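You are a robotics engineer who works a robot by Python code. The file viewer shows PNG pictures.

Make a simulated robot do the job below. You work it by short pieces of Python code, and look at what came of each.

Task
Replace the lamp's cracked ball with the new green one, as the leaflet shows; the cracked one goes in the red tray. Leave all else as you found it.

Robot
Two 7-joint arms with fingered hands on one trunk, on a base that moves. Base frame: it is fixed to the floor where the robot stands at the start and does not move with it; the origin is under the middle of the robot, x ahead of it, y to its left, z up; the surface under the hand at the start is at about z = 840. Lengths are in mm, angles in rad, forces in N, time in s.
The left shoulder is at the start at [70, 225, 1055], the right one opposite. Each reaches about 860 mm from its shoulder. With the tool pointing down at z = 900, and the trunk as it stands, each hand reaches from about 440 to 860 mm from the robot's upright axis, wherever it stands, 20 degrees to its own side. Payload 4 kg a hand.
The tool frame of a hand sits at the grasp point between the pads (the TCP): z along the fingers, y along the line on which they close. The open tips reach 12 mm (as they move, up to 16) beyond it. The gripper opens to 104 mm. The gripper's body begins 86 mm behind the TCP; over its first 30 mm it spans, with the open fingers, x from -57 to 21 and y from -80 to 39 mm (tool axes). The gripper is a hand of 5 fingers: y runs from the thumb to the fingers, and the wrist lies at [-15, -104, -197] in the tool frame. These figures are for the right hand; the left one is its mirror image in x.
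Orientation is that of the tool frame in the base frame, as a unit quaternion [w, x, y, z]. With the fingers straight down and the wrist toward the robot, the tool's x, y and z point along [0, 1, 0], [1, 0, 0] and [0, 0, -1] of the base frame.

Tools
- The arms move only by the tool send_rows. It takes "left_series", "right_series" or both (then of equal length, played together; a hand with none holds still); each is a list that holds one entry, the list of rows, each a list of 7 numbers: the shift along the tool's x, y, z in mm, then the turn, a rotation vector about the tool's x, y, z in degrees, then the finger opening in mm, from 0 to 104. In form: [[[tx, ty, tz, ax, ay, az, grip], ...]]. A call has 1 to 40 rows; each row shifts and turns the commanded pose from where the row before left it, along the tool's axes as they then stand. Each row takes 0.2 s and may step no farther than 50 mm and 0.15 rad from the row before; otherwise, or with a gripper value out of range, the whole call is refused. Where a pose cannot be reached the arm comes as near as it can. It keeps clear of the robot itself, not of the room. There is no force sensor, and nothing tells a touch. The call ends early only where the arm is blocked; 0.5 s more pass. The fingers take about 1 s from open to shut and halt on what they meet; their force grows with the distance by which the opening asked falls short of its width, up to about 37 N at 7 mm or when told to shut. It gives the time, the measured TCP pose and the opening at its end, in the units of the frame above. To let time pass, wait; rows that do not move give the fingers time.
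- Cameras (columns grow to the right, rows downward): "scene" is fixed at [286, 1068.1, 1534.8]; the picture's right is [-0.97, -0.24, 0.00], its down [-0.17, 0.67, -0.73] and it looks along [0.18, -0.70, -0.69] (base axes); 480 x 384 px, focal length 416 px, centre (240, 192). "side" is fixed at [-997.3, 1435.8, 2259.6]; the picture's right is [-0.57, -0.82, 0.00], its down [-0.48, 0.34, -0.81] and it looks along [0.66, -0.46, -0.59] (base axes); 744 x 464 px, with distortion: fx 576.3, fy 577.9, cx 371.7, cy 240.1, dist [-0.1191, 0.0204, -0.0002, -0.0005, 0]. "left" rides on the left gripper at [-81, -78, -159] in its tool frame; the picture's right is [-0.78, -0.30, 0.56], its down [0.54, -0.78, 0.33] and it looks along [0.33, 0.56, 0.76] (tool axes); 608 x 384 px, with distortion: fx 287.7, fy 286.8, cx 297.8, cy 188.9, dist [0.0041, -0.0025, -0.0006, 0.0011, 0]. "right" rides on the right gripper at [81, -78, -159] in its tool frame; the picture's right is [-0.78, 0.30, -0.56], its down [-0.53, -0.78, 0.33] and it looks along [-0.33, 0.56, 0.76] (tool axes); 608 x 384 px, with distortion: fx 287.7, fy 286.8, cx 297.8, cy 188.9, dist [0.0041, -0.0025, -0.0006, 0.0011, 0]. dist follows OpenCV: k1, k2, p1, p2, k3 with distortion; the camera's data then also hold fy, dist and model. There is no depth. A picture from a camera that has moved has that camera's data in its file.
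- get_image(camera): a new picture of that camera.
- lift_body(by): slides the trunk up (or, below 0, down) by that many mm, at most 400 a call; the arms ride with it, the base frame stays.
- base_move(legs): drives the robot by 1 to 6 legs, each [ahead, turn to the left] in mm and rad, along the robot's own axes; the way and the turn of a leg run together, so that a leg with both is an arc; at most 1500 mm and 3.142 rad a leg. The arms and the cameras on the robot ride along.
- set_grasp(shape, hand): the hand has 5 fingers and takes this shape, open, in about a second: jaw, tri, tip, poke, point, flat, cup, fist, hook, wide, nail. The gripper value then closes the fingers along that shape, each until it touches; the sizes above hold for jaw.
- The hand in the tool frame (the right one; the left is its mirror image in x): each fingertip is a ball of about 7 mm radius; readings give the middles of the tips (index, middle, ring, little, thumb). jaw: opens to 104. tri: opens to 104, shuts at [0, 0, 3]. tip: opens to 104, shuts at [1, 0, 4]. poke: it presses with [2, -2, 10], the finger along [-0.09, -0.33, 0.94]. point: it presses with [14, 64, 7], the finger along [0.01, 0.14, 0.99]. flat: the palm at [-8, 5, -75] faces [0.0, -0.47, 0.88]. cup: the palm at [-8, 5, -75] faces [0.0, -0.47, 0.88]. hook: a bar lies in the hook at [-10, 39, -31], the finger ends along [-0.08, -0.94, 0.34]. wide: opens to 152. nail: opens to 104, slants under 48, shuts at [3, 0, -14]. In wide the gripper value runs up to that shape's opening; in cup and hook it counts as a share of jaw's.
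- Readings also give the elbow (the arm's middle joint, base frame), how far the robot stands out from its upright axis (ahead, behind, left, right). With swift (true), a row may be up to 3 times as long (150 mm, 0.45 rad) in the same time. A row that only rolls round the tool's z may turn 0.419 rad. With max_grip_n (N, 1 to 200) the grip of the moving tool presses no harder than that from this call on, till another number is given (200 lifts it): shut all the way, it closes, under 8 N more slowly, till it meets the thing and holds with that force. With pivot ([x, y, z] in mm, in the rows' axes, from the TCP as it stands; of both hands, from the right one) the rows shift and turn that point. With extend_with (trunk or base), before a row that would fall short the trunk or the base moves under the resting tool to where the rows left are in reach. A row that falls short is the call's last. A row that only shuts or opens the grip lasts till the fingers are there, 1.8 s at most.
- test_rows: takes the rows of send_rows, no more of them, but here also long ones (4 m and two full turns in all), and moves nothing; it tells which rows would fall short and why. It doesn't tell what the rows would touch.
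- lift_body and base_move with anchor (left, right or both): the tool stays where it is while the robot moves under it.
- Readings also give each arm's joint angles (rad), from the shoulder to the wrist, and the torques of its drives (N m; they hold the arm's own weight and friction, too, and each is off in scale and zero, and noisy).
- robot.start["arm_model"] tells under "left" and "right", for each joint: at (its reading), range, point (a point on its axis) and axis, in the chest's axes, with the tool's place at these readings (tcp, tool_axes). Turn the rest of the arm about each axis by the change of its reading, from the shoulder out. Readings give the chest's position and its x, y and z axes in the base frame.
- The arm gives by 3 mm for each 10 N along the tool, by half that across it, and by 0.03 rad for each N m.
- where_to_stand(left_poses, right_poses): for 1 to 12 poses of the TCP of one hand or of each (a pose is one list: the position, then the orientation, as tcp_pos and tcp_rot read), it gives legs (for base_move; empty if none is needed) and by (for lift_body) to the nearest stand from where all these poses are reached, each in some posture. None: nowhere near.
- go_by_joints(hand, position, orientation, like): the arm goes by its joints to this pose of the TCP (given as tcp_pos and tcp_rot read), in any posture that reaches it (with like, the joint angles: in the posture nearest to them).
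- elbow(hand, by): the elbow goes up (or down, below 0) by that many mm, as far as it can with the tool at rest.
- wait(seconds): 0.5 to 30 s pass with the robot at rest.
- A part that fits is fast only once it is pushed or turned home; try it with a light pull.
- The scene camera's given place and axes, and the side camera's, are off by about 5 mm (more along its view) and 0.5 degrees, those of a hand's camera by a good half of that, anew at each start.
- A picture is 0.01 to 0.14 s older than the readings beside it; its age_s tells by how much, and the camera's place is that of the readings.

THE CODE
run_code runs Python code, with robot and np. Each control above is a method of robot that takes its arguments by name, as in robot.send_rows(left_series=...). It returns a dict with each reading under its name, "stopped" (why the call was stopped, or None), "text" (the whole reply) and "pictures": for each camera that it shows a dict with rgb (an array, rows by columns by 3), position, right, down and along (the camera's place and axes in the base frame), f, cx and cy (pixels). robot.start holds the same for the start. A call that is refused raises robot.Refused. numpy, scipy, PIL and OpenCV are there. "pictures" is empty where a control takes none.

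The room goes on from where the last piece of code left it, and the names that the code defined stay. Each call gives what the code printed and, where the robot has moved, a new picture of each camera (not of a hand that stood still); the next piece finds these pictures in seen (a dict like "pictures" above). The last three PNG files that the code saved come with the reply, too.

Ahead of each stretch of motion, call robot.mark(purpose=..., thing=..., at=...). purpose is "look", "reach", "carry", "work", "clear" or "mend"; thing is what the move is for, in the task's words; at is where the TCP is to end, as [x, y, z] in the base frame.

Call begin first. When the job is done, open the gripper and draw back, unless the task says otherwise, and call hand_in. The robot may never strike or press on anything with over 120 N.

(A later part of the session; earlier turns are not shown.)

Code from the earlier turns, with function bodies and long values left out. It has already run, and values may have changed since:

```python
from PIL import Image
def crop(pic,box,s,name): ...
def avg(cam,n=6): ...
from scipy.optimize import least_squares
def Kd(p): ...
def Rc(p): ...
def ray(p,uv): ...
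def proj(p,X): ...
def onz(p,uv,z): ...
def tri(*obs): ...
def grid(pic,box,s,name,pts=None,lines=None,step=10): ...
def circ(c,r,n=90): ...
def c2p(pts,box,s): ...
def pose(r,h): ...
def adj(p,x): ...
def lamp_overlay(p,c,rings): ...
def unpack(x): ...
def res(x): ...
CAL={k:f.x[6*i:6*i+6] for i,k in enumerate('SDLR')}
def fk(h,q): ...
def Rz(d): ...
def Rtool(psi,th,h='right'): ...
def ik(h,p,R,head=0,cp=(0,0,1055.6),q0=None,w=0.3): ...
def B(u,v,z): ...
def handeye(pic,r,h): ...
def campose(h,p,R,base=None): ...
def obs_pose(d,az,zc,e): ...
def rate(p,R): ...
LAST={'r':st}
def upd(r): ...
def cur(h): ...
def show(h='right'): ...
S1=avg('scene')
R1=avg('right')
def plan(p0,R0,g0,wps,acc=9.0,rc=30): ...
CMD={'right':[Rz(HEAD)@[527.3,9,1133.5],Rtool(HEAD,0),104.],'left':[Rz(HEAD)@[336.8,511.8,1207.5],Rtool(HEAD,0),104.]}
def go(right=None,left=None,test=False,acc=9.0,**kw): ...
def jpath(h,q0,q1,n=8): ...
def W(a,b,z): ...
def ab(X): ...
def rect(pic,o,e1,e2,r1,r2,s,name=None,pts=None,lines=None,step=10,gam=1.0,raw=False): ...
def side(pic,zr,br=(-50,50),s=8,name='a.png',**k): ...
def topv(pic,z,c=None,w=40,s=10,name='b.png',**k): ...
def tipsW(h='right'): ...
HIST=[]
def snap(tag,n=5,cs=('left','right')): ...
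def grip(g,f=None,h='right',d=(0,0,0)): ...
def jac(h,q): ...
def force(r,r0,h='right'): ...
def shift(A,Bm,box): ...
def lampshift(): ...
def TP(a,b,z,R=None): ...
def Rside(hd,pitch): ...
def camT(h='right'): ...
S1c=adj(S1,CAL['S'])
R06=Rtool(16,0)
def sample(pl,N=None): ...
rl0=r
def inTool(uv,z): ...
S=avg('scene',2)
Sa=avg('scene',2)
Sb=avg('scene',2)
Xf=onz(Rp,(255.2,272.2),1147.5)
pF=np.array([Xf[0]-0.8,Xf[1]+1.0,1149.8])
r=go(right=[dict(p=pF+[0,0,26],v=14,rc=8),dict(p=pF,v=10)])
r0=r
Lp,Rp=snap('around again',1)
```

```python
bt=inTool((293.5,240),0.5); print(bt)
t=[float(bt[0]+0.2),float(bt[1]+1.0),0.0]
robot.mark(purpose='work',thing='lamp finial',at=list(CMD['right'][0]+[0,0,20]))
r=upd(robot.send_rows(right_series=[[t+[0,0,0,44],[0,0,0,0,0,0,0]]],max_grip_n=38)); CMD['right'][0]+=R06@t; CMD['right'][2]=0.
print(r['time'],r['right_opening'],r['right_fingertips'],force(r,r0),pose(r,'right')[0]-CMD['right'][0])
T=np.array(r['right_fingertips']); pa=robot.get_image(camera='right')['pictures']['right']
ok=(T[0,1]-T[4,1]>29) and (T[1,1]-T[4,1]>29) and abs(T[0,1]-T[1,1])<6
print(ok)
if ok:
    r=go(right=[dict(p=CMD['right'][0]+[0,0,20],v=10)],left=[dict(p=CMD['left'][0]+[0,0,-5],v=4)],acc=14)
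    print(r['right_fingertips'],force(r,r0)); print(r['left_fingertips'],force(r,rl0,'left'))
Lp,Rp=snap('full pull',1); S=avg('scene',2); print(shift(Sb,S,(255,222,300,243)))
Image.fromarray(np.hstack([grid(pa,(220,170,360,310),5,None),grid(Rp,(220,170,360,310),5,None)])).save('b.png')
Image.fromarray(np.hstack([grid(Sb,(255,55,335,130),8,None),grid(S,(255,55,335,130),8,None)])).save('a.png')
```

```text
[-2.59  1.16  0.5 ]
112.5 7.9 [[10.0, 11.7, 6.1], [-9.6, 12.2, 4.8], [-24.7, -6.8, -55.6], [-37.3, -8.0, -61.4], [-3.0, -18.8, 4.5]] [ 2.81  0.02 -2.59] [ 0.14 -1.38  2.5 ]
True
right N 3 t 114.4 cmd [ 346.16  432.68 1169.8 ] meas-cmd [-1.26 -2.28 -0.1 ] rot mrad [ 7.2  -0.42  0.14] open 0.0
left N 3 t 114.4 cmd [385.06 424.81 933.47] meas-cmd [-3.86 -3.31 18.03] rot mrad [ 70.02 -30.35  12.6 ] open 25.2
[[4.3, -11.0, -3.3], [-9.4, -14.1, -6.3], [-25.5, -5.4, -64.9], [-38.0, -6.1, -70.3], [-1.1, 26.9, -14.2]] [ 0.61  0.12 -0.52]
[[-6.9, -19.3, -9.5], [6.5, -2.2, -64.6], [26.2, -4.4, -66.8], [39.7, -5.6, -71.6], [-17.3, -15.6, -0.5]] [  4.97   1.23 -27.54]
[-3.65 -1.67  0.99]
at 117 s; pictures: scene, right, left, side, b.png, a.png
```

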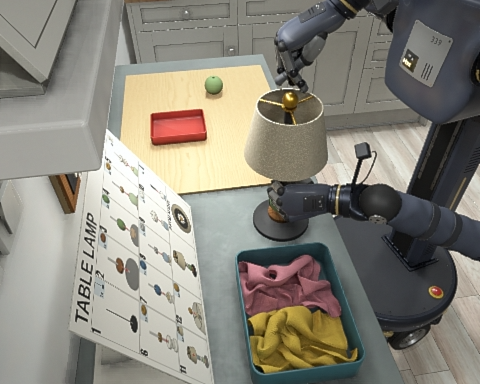

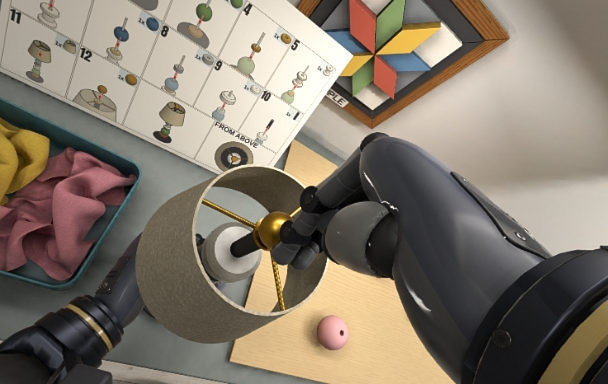

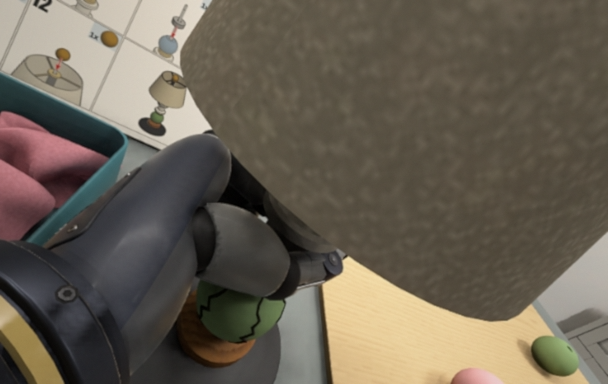

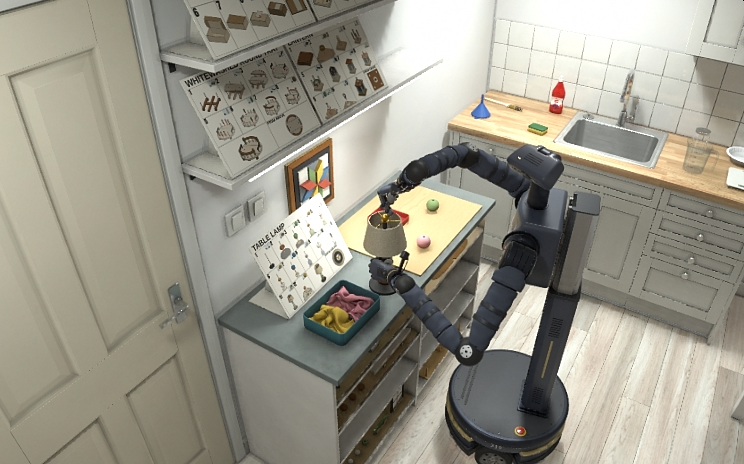

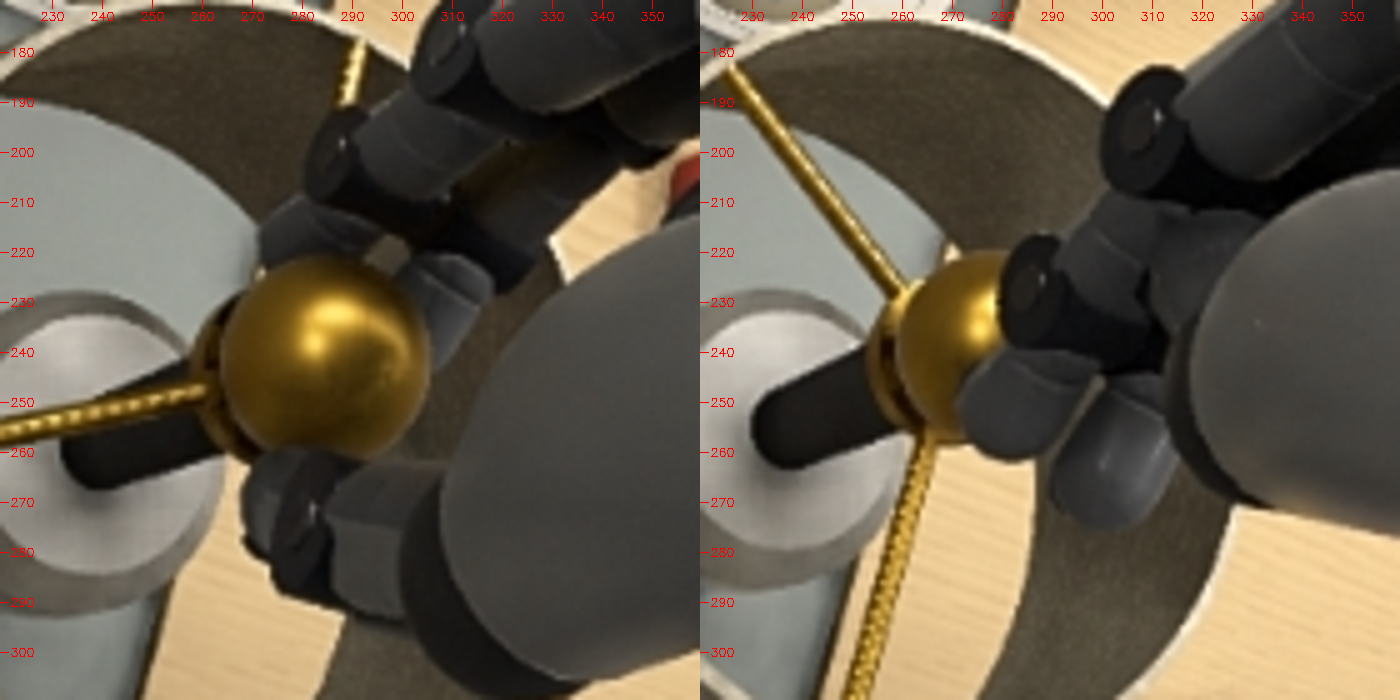

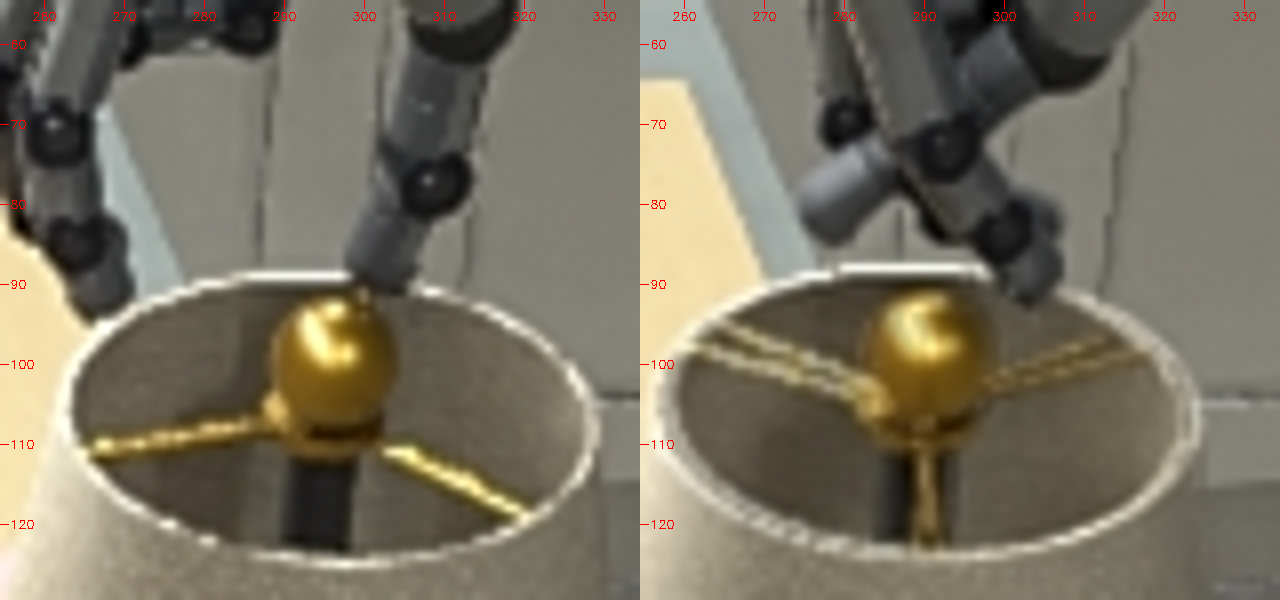

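```python
tags=[o['tag'] for o in HIST]; print(list(enumerate(tags)))
oL=HIST[tags.index('pre 3')]; oL2=HIST[tags.index('left pregrasp')]; oR=HIST[tags.index('pre 3')]; oR2=HIST[tags.index('at finial')]
A_=adj(oL2['left'],CAL['L']); B_=adj(oR['right'],CAL['R']); C_=adj(oR2['right'],CAL['R']); R1c=adj(R1,CAL['R'])
br,e=tri((A_,(326,221)),(R1c,(222,169.7)),(B_,(226.5,206))); print(br,e)
tr,e=tri((R1c,(354,31.5)),(C_,(478,97)),(B_,(323,67))); print(tr,e)
bl=onz(C_,(197.5,147),br[2]); print(bl)
e1=(br-bl)/np.linalg.norm(br-bl); e2=tr-br; e2-=e1*(e2@e1); Hh=np.linalg.norm(e2); e2/=Hh; Ww=np.linalg.norm(br-bl); print(Ww,Hh)
LEAF=(bl,e1,e2,Ww,Hh)
rect(C_,bl,e1,e2,(0,Ww),(0,Hh),3.2,'a.png',step=50)
best=[HIST[tags.index(t)] for t in('left at spool','tri at','full pull')]
ims=[rect(adj(o['left'],CAL['L']),bl,e1,e2,(70,190),(0,100),5,None) for o in best]+[rect(B_,bl,e1,e2,(70,190),(0,100),5,None)]
Image.fromarray(np.vstack([np.hstack(ims[:2]),np.hstack(ims[2:])])).save('b.png')
rect(B_,bl,e1,e2,(Ww*0.55,Ww),(80,200),7,'c.png');
```

```text
[(0, 'above finial'), (1, 'at finial'), (2, 'finial gripped'), (3, 'finial up 8'), (4, 'finial up 11'), (5, 'finial regrip open'), (6, 'finial regrip'), (7, 'finial pull'), (8, 'lamp down'), (9, 'left pregrasp'), (10, 'left at spool'), (11, 'finial pull 2'), (12, 'finial upright'), (13, 'finial full grip'), (14, 'finial pull 3'), (15, 'tri pre'), (16, 'tri at'), (17, 'tri closed'), (18, 'after tri slip'), (19, 'pre 3'), (20, 'fork'), (21, 'tri gentle'), (22, 'moved back'), (23, 'wrap'), (24, 'tri 22'), (25, 'moved back 2'), (26, 'pressed'), (27, 'tri 22b'), (28, 'tri pull'), (29, 'above again'), (30, 'rest?'), (31, 'around again'), (32, 'full pull')]
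[563.16 443.85 843.21] [array([0.45, 0.06]), array([0.24, 0.61]), array([-0.71, -0.59])]
[ 692.41  503.64 1108.96] [array([ 0.06, -1.94]), array([1.3 , 2.19]), array([-0.59, -0.57])]
[386.82 825.01 843.21]
419.9826893895394 301.50566882605557
at 117 s; pictures: a.png, b.png, c.png
```

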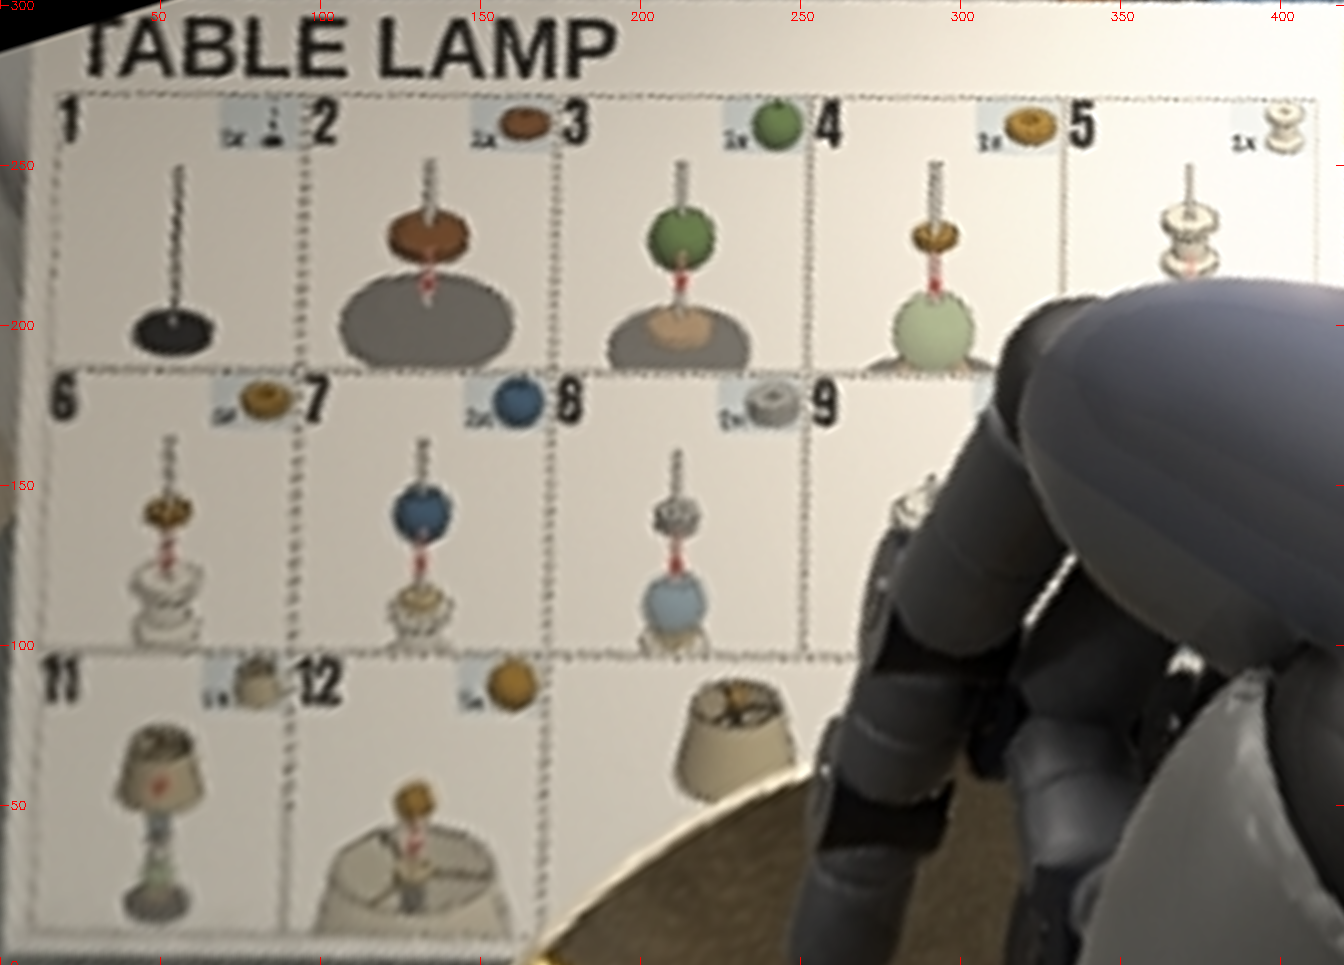

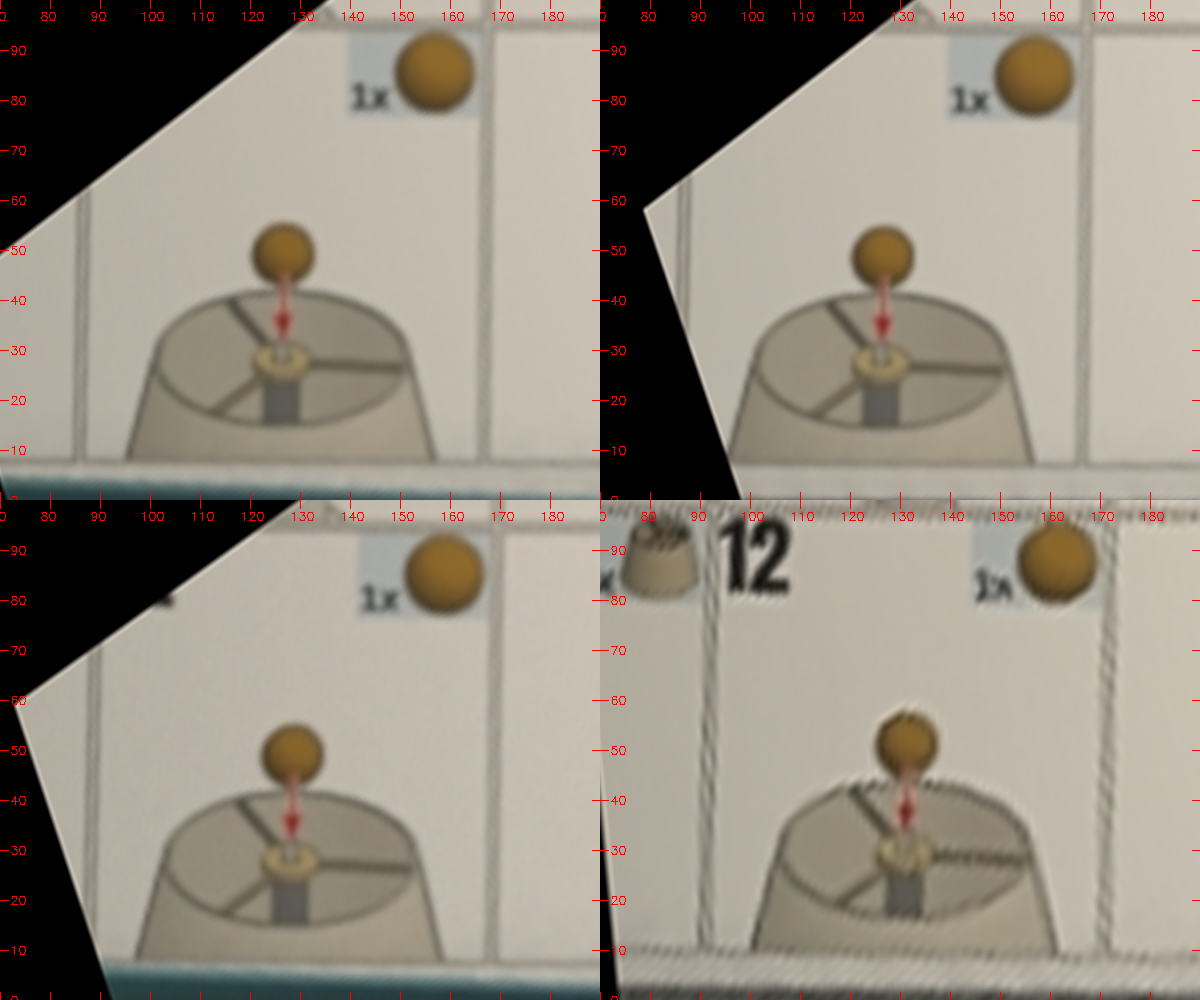

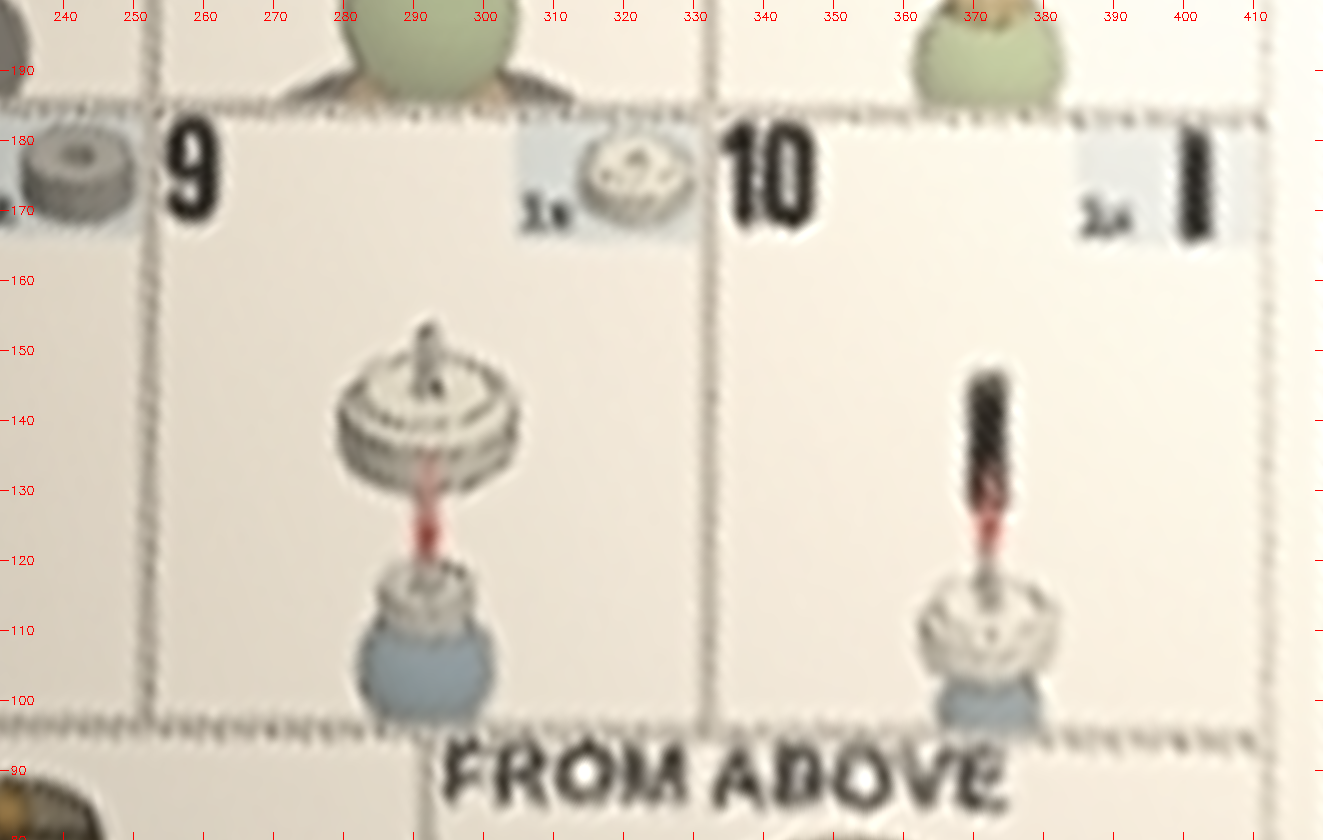

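```python
Sa=avg('scene',1); Lp,Rp=snap('state',1); Sb=avg('scene',1); print(shift(Sa,Sb,(255,222,300,243)),shift(S1,Sb,(243,222,290,243)))
print(LAST['r']['text'])
grid(Rp,(130,150,380,360),4.5,'b.png'); grid(Sb,(230,60,380,250),6,'a.png'); grid(dict(rgb=(255*(Lp['rgb']/255.)**0.55).astype(np.uint8)),(150,130,400,384),4,'c.png');
```

```text
[ 0.01 -0.    1.  ] [6.48 0.12 0.99]
time: 114.4
left_tcp_pos: [381.2, 421.5, 951.5]
left_tcp_rot: [0.564, 0.322, 0.734, -0.199]
left_opening: 25.2
left_shape: tip
left_fingertips: [[-6.9, -19.3, -9.5], [6.5, -2.2, -64.6], [26.2, -4.4, -66.8], [39.7, -5.6, -71.6], [-17.3, -15.6, -0.5]]
left_joint angles: [0.258, 0.693, -0.305, 1.969, 1.154, -0.571, 0.991]
left_joint torques: [-4.4, 8.29, -3.27, -8.66, -1.88, -5.35, 0.27]
left_elbow: [-122.4, 440.2, 890.1]
right_tcp_pos: [344.9, 430.4, 1169.7]
right_tcp_rot: [-0.002, 0.602, 0.799, 0.003]
right_opening: 0.0
right_shape: tri
right_fingertips: [[4.3, -11.0, -3.3], [-9.4, -14.1, -6.3], [-25.5, -5.4, -64.9], [-38.0, -6.1, -70.3], [-1.1, 26.9, -14.2]]
right_joint angles: [2.142, -0.29, -1.583, 0.951, -1.672, 1.733, -1.632]
right_joint torques: [15.13, 4.16, 3.96, -1.93, -0.68, -0.1, 0.13]
right_elbow: [333.7, 99.7, 1303.5]
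left joints allow a turn about the tool's z of: [0.175, -2.443]
right joints allow a turn about the tool's z of: [0.0, -1.396]
trunk travel left (down, up): [-630.0, 310.0]
robot x, y, heading: [2.1, 0.4, 0.614]
stands out: [582.0, 270.0, 509.0, 308.0]
chest position: [-4.0, -4.9, 1134.9]
chest axes: [[0.8179, 0.5753, 0.0056], [-0.5753, 0.8179, 0.0018], [-0.0036, -0.0048, 1.0]]
at 117 s; pictures: b.png, a.png, c.png
```

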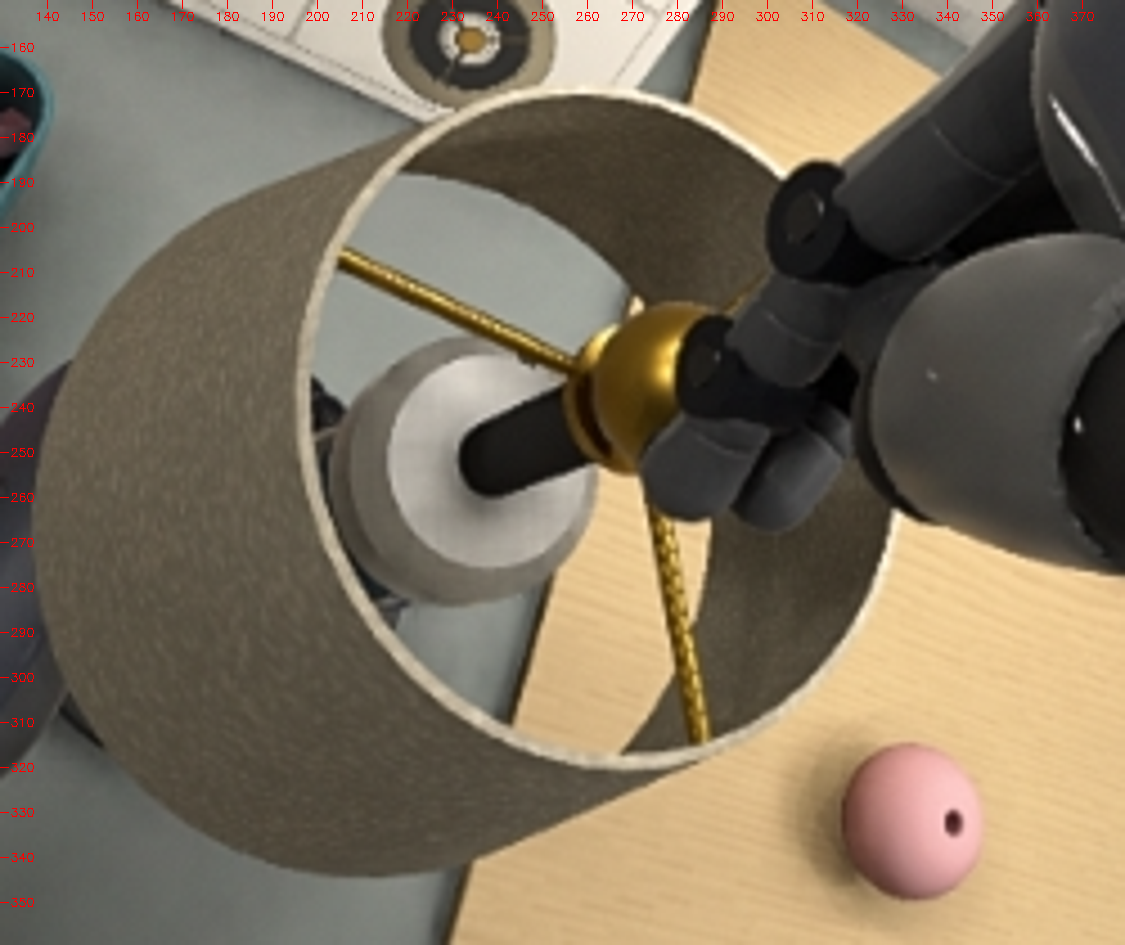

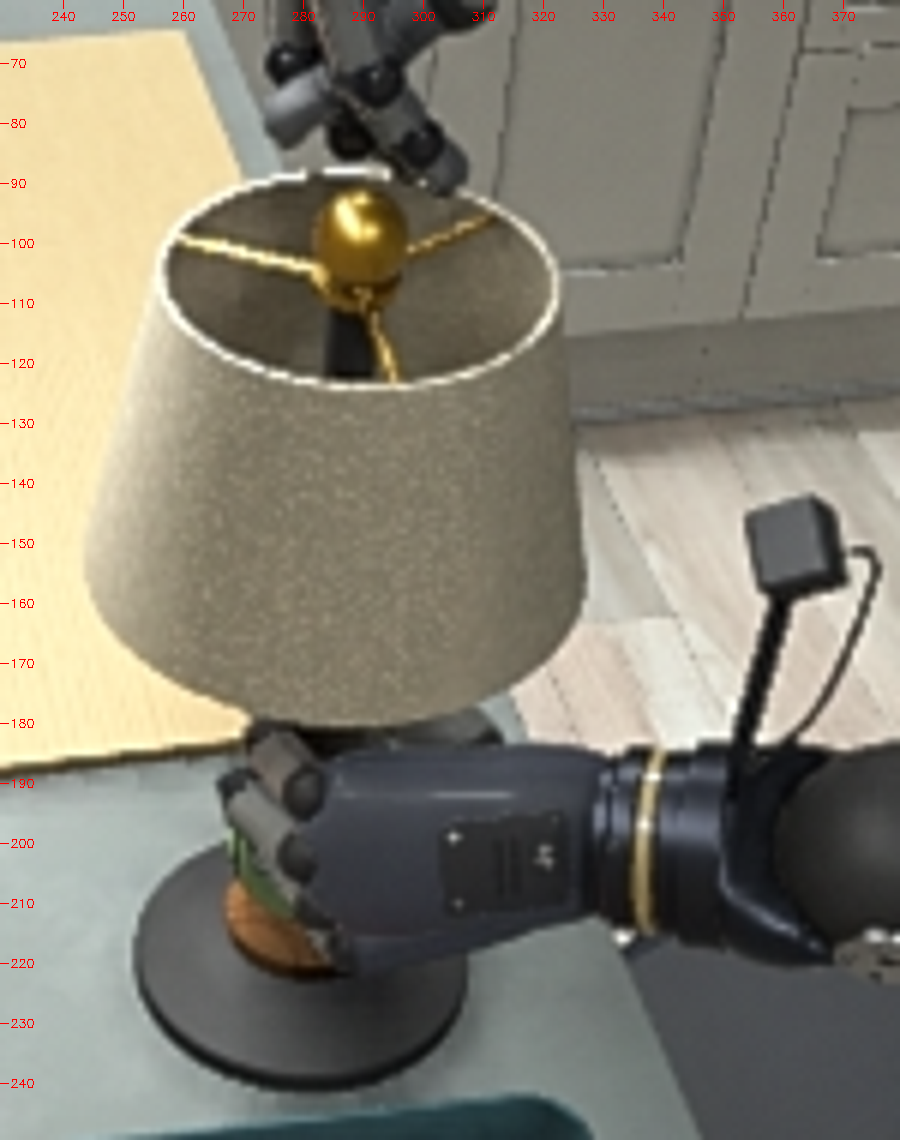

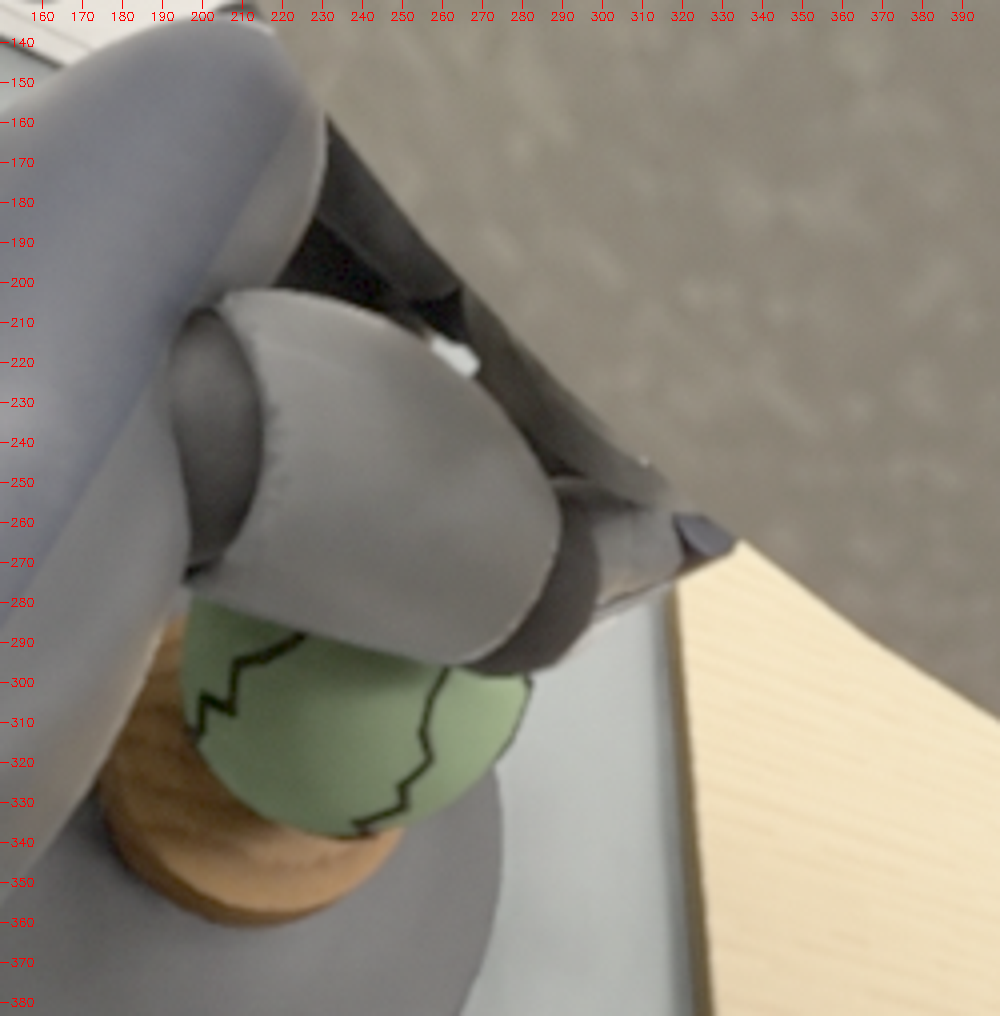

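```python
rim=np.array([(197,235),(205,205),(225,178),(258,170),(290,181),(203,270),(222,300),(265,319),(300,310),(322,285)])
for z in (1134,1137):
    Q=onz(Rp,rim,z); f=least_squares(lambda x:np.hypot(*(Q[:,:2]-x[:2]).T)-x[2],[350,430,57]); print(z,f.x)
Xf=onz(Rp,(280,236),1147.5); print(Xf, onz(S1c,proj(S1c,[368,435.5,850])+[6.48,0.12],850))
Q=onz(Rp,np.array([(205,207),(286.5,315)]),1133)-Xf; print(np.degrees(np.arctan2(Q[:,1],Q[:,0])))
```

```text
1134 [356.74 432.02  57.79]
1137 [355.11 432.83  56.91]
[ 355.82  431.85 1147.5 ] [354.02 432.48 850.  ]
[ 109.6  -127.25]
at 117 s; pictures: none, as the robot has not moved
```

```python
R06=Rtool(36,0); pF=np.array([355.6,431.9,1150.3])+R06@[1.0,0.8,0]
robot.mark(purpose='mend',thing='lamp finial',at=list(pF))
r=go(right=[dict(p=CMD['right'][0]+[0,0,8],g=44,v=4,rc=3),dict(p=pF+[0,0,26],R=R06,v=20,rc=5),dict(p=pF,v=10)]); r0=r
Lp,Rp=snap('around 5',1); print(r['right_fingertips'],force(r,rl0,'left'),r['left_fingertips'])
grid(Rp,(200,160,380,320),6,'b.png',pts=list(proj(Rp,tipsW()[[0,1,4]]))+[(290.5,237)]);
```

```text
right N 12 t 120.7 cmd [ 355.66  433.18 1150.3 ] meas-cmd [-0.36 -0.08 -1.  ] rot mrad [-0.03 -4.47  1.76] open 42.9
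[[9.0, 29.3, 3.1], [-9.6, 28.8, 4.2], [-25.5, -6.6, -56.5], [-35.4, -8.3, -62.5], [-0.2, -30.3, 3.4]] [  4.78  -0.77 -27.82] [[-6.0, -13.9, -6.0], [8.2, -0.5, -60.4], [25.4, -3.4, -65.2], [36.9, -5.1, -70.8], [-12.8, -17.0, 2.9]]
at 121 s; pictures: scene, right, left, side, b.png
```

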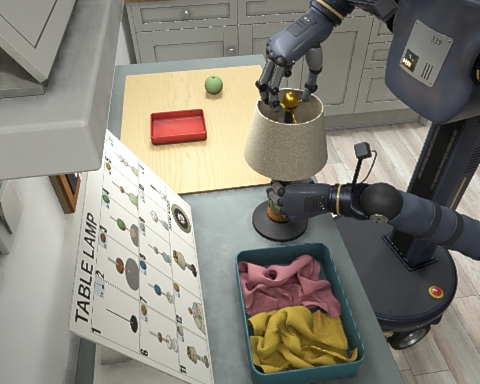

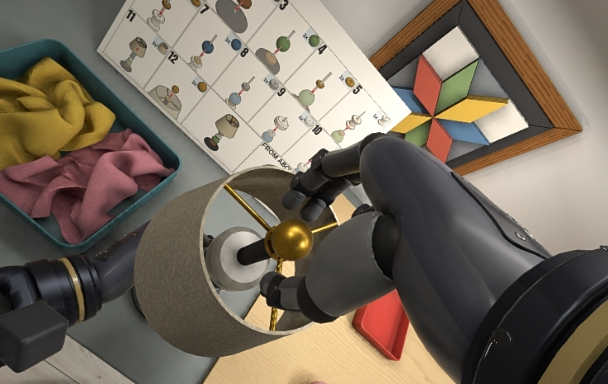

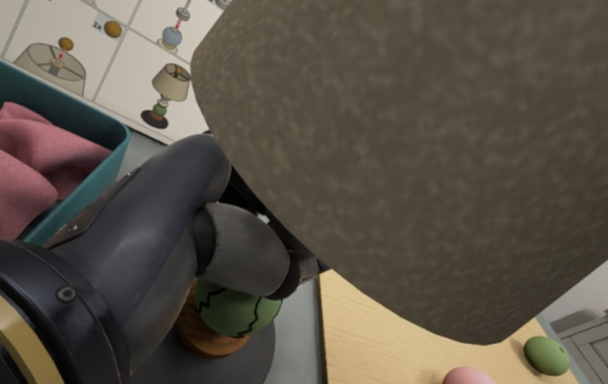

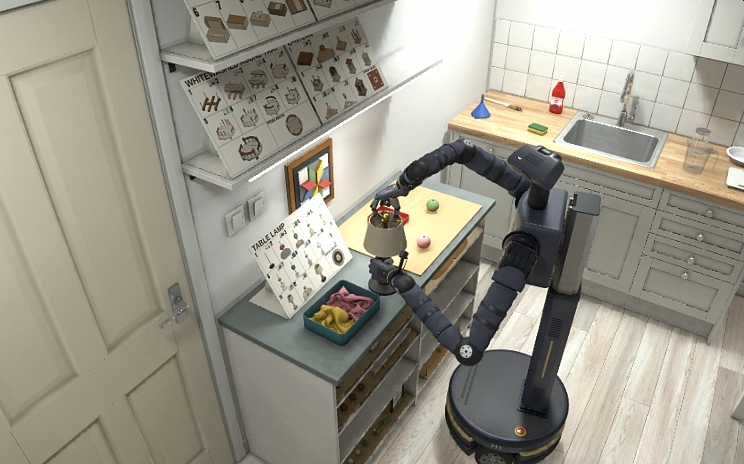

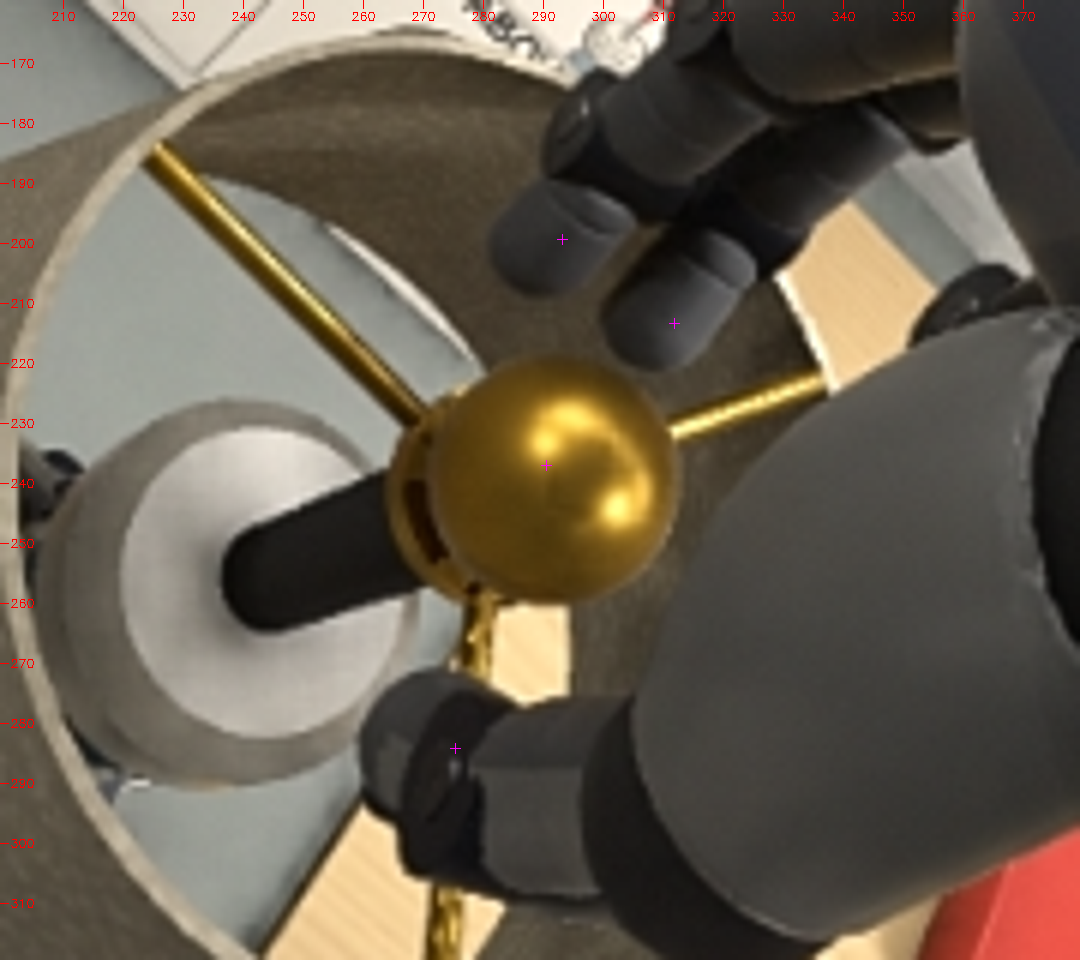

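```python
robot.mark(purpose='work',thing='lamp finial',at=list(CMD['right'][0]+[0,0,16]))
def rep(r):
    p,R=pose(r,'right'); T=np.array(r['right_fingertips'])[[0,1,4]]; F=force(r,r0)
    h=p[2]-T[:,2].mean()-2.5-1147.5
    print('t',r['time'],'cmdz %.1f'%CMD['right'][0][2],'z',p[2],'tips above centre %.1f'%h,'F',F,'tips',T.tolist(),'open',r['right_opening'],'FL',force(r,rl0,'left'),'zL',r['left_tcp_pos'][2]); return h,F[2],T
r=upd(robot.send_rows(right_series=[[[0,0,0,0,0,0,0]]],max_grip_n=38)); CMD['right'][2]=0.; rep(r)
pics=[robot.get_image(camera='right')['pictures']['right']]
for dz in (7,4,4,4):
    r=upd(robot.send_rows(right_series=[[[0,0,-dz,0,0,0,0]]])); CMD['right'][0][2]+=dz
    h,F,T=rep(r); pics.append(r['pictures']['right'] if 'right' in r['pictures'] else robot.get_image(camera='right')['pictures']['right'])
    if h>2.5 or T[0,1]-T[2,1]<24: break
Image.fromarray(np.hstack([grid(p_,(245,195,335,285),3.5,None,step=20) for p_ in pics])).save('a.png')
```

```text
t 122.2 cmdz 1150.3 z 1150.9 tips above centre -5.1 F [ 0.09 -4.04 -3.11] tips [[9.7, 14.7, 6.2], [-7.7, 15.9, 6.9], [0.0, -20.3, 4.9]] open 4.9 FL [  5.6   -1.4  -27.73] zL 951.6
t 123.1 cmdz 1157.3 z 1150.7 tips above centre 10.2 F [-18.98  -8.07   4.9 ] tips [[4.2, -7.9, -3.2], [-10.0, -7.3, -7.3], [0.7, 28.9, -18.0]] open 1.0 FL [ 21.59  -3.48 -41.03] zL 957.8
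at 123 s; pictures: scene, right, side, a.png
```

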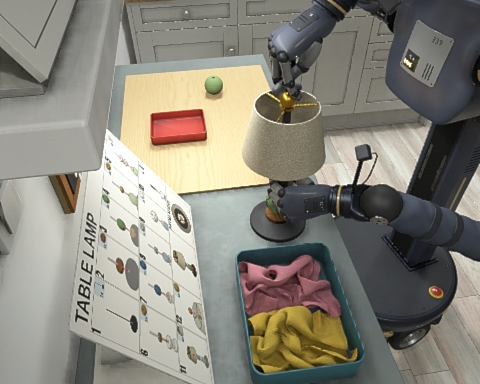

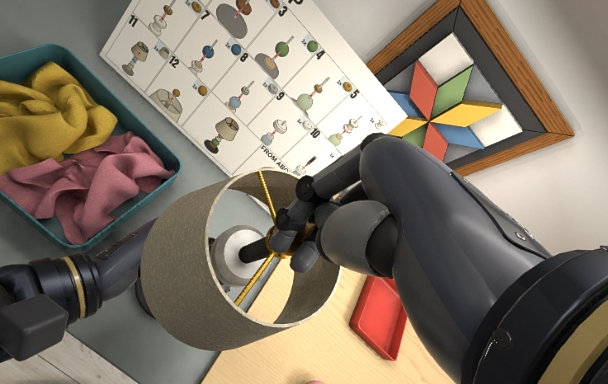

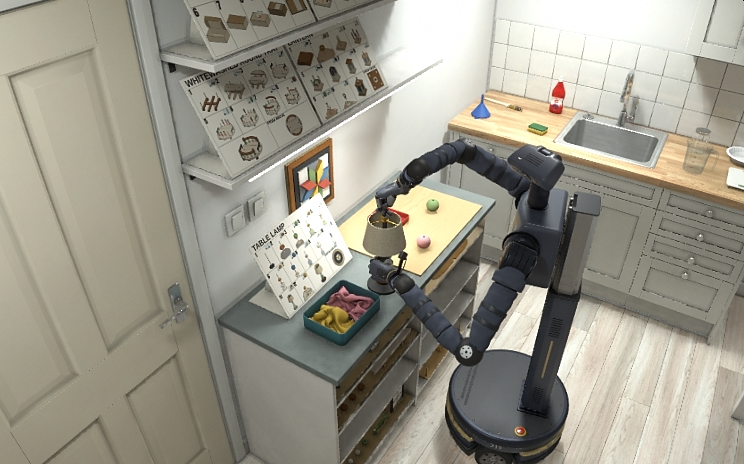

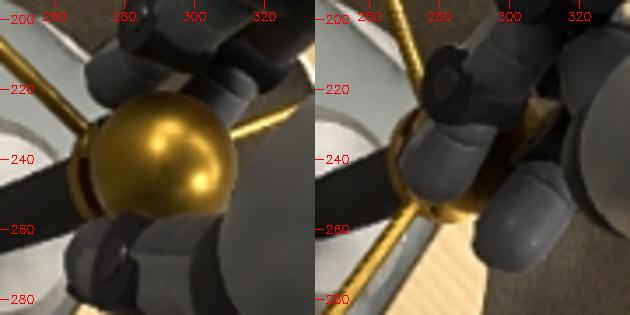

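```python
robot.mark(purpose='mend',thing='lamp finial',at=list(CMD['right'][0]+[0,0,22]))
r=go(right=[dict(p=CMD['right'][0]+[0,0,22],v=12)],left=[dict(p=CMD['left'][0]+[0,0,10],v=5)],max_grip_n=16)
grip(44)
r=LAST['r']; print(r['left_fingertips'],r['left_opening'],force(r,rl0,'left'),r['chest position'])
Lp,Rp=snap('calm',1); Sb=avg('scene',1); print(shift(S1,Sb,(243,222,290,243)),onz(S1c,proj(S1c,[368,435.5,850])+shift(S1,Sb,(243,222,290,243))[:2],850))
grid(Rp,(130,150,380,360),4.5,'b.png'); grid(Sb,(230,60,380,250),6,'a.png');
```

```text
right N 4 t 125.5 cmd [ 355.66  433.18 1179.3 ] meas-cmd [-1.56 -0.18 -2.  ] rot mrad [-0.03 -4.47 -0.02] open 0.1
left N 4 t 125.5 cmd [385.06 424.81 943.47] meas-cmd [-3.86  0.59 10.43] rot mrad [35.42 -5.19 11.03] open 7.5
grip t 131.0 open 11.8 tips [[7.0, 0.0, -2.1], [2.2, 20.1, -13.0]] meas-cmd [-1.76 -0.08 -2.2 ]
[[-3.9, -5.3, -1.2], [8.1, -0.8, -61.0], [25.2, -3.5, -66.2], [36.3, -5.3, -70.3], [-7.2, -15.4, 2.9]] 7.5 [  0.88   0.93 -16.08] [-2.8, -1.6, 1134.3]
[3.86 0.44 0.99] [359.48 434.81 850.  ]
at 133 s; pictures: scene, right, side, b.png, a.png
```

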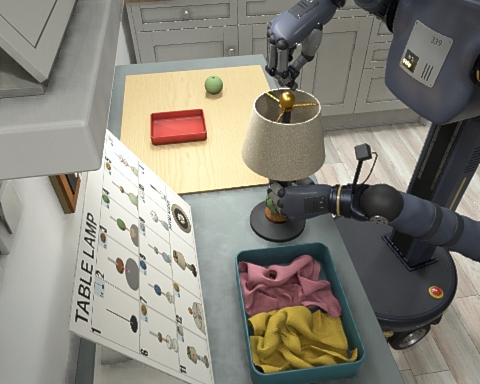

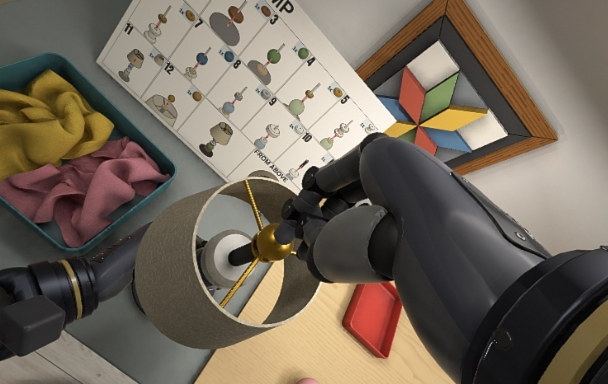

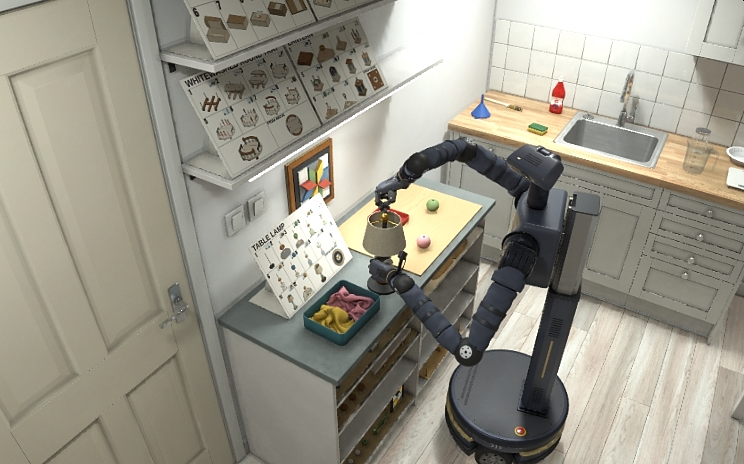

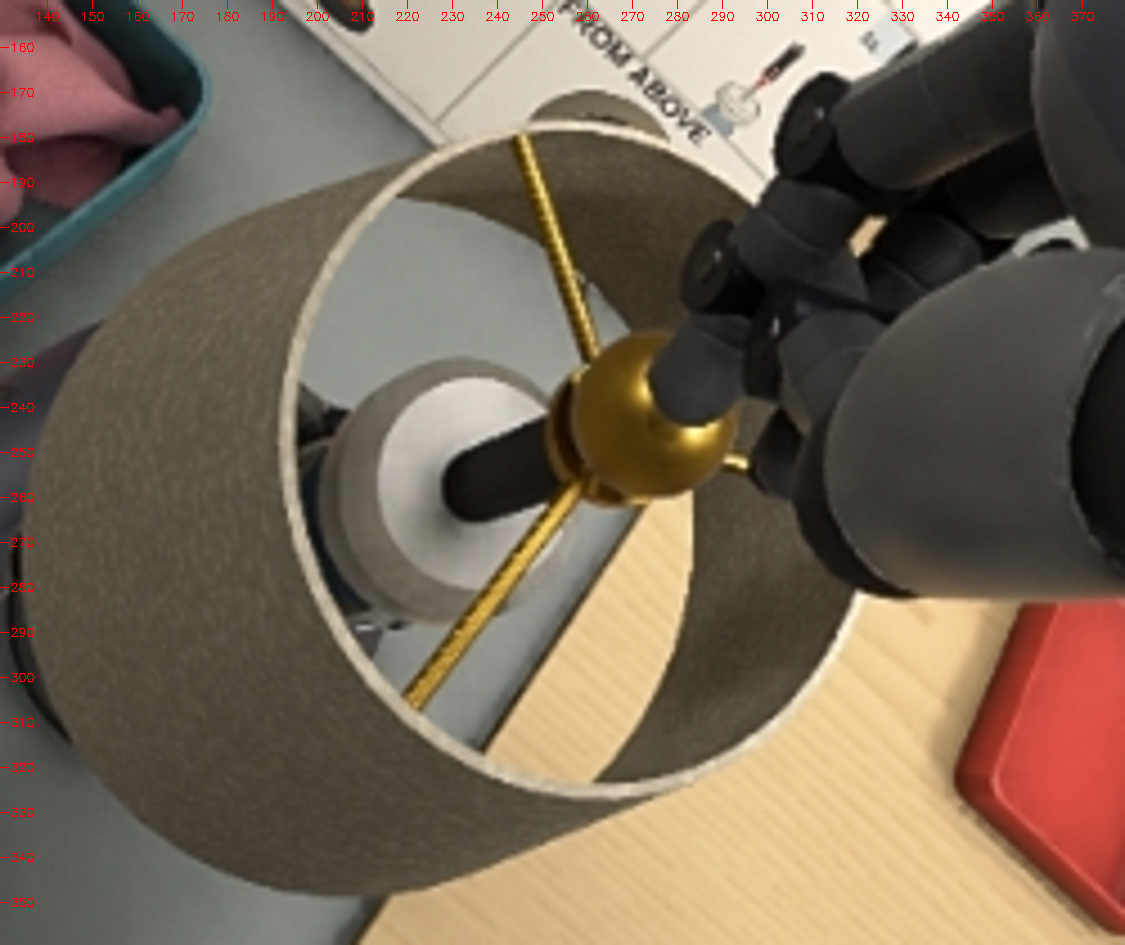

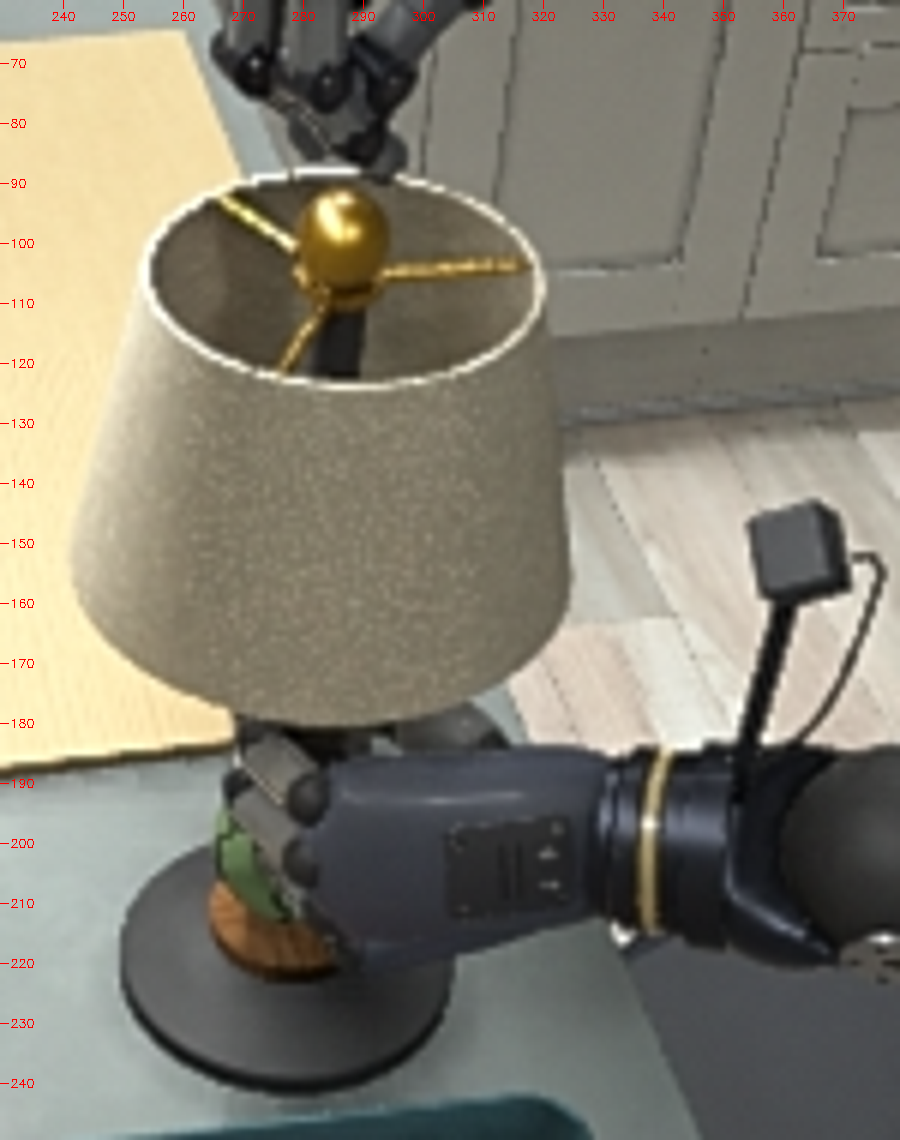

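```python
robot.mark(purpose='mend',thing='right hand (fingers caught in each other)',at=list(CMD['right'][0]))
grip(104); print(LAST['r']['right_fingertips'])
```

```text
grip t 138.8 open 96.7 tips [[9.2, 58.0, 2.4], [0.1, -60.0, 0.8]] meas-cmd [-1.76 -0.08 -2.2 ]
[[9.2, 58.0, 2.4], [-8.2, 58.6, 4.1], [-25.2, -6.5, -55.3], [-37.1, -8.4, -61.4], [0.1, -60.0, 0.8]]
at 139 s; pictures: scene, right, side
```

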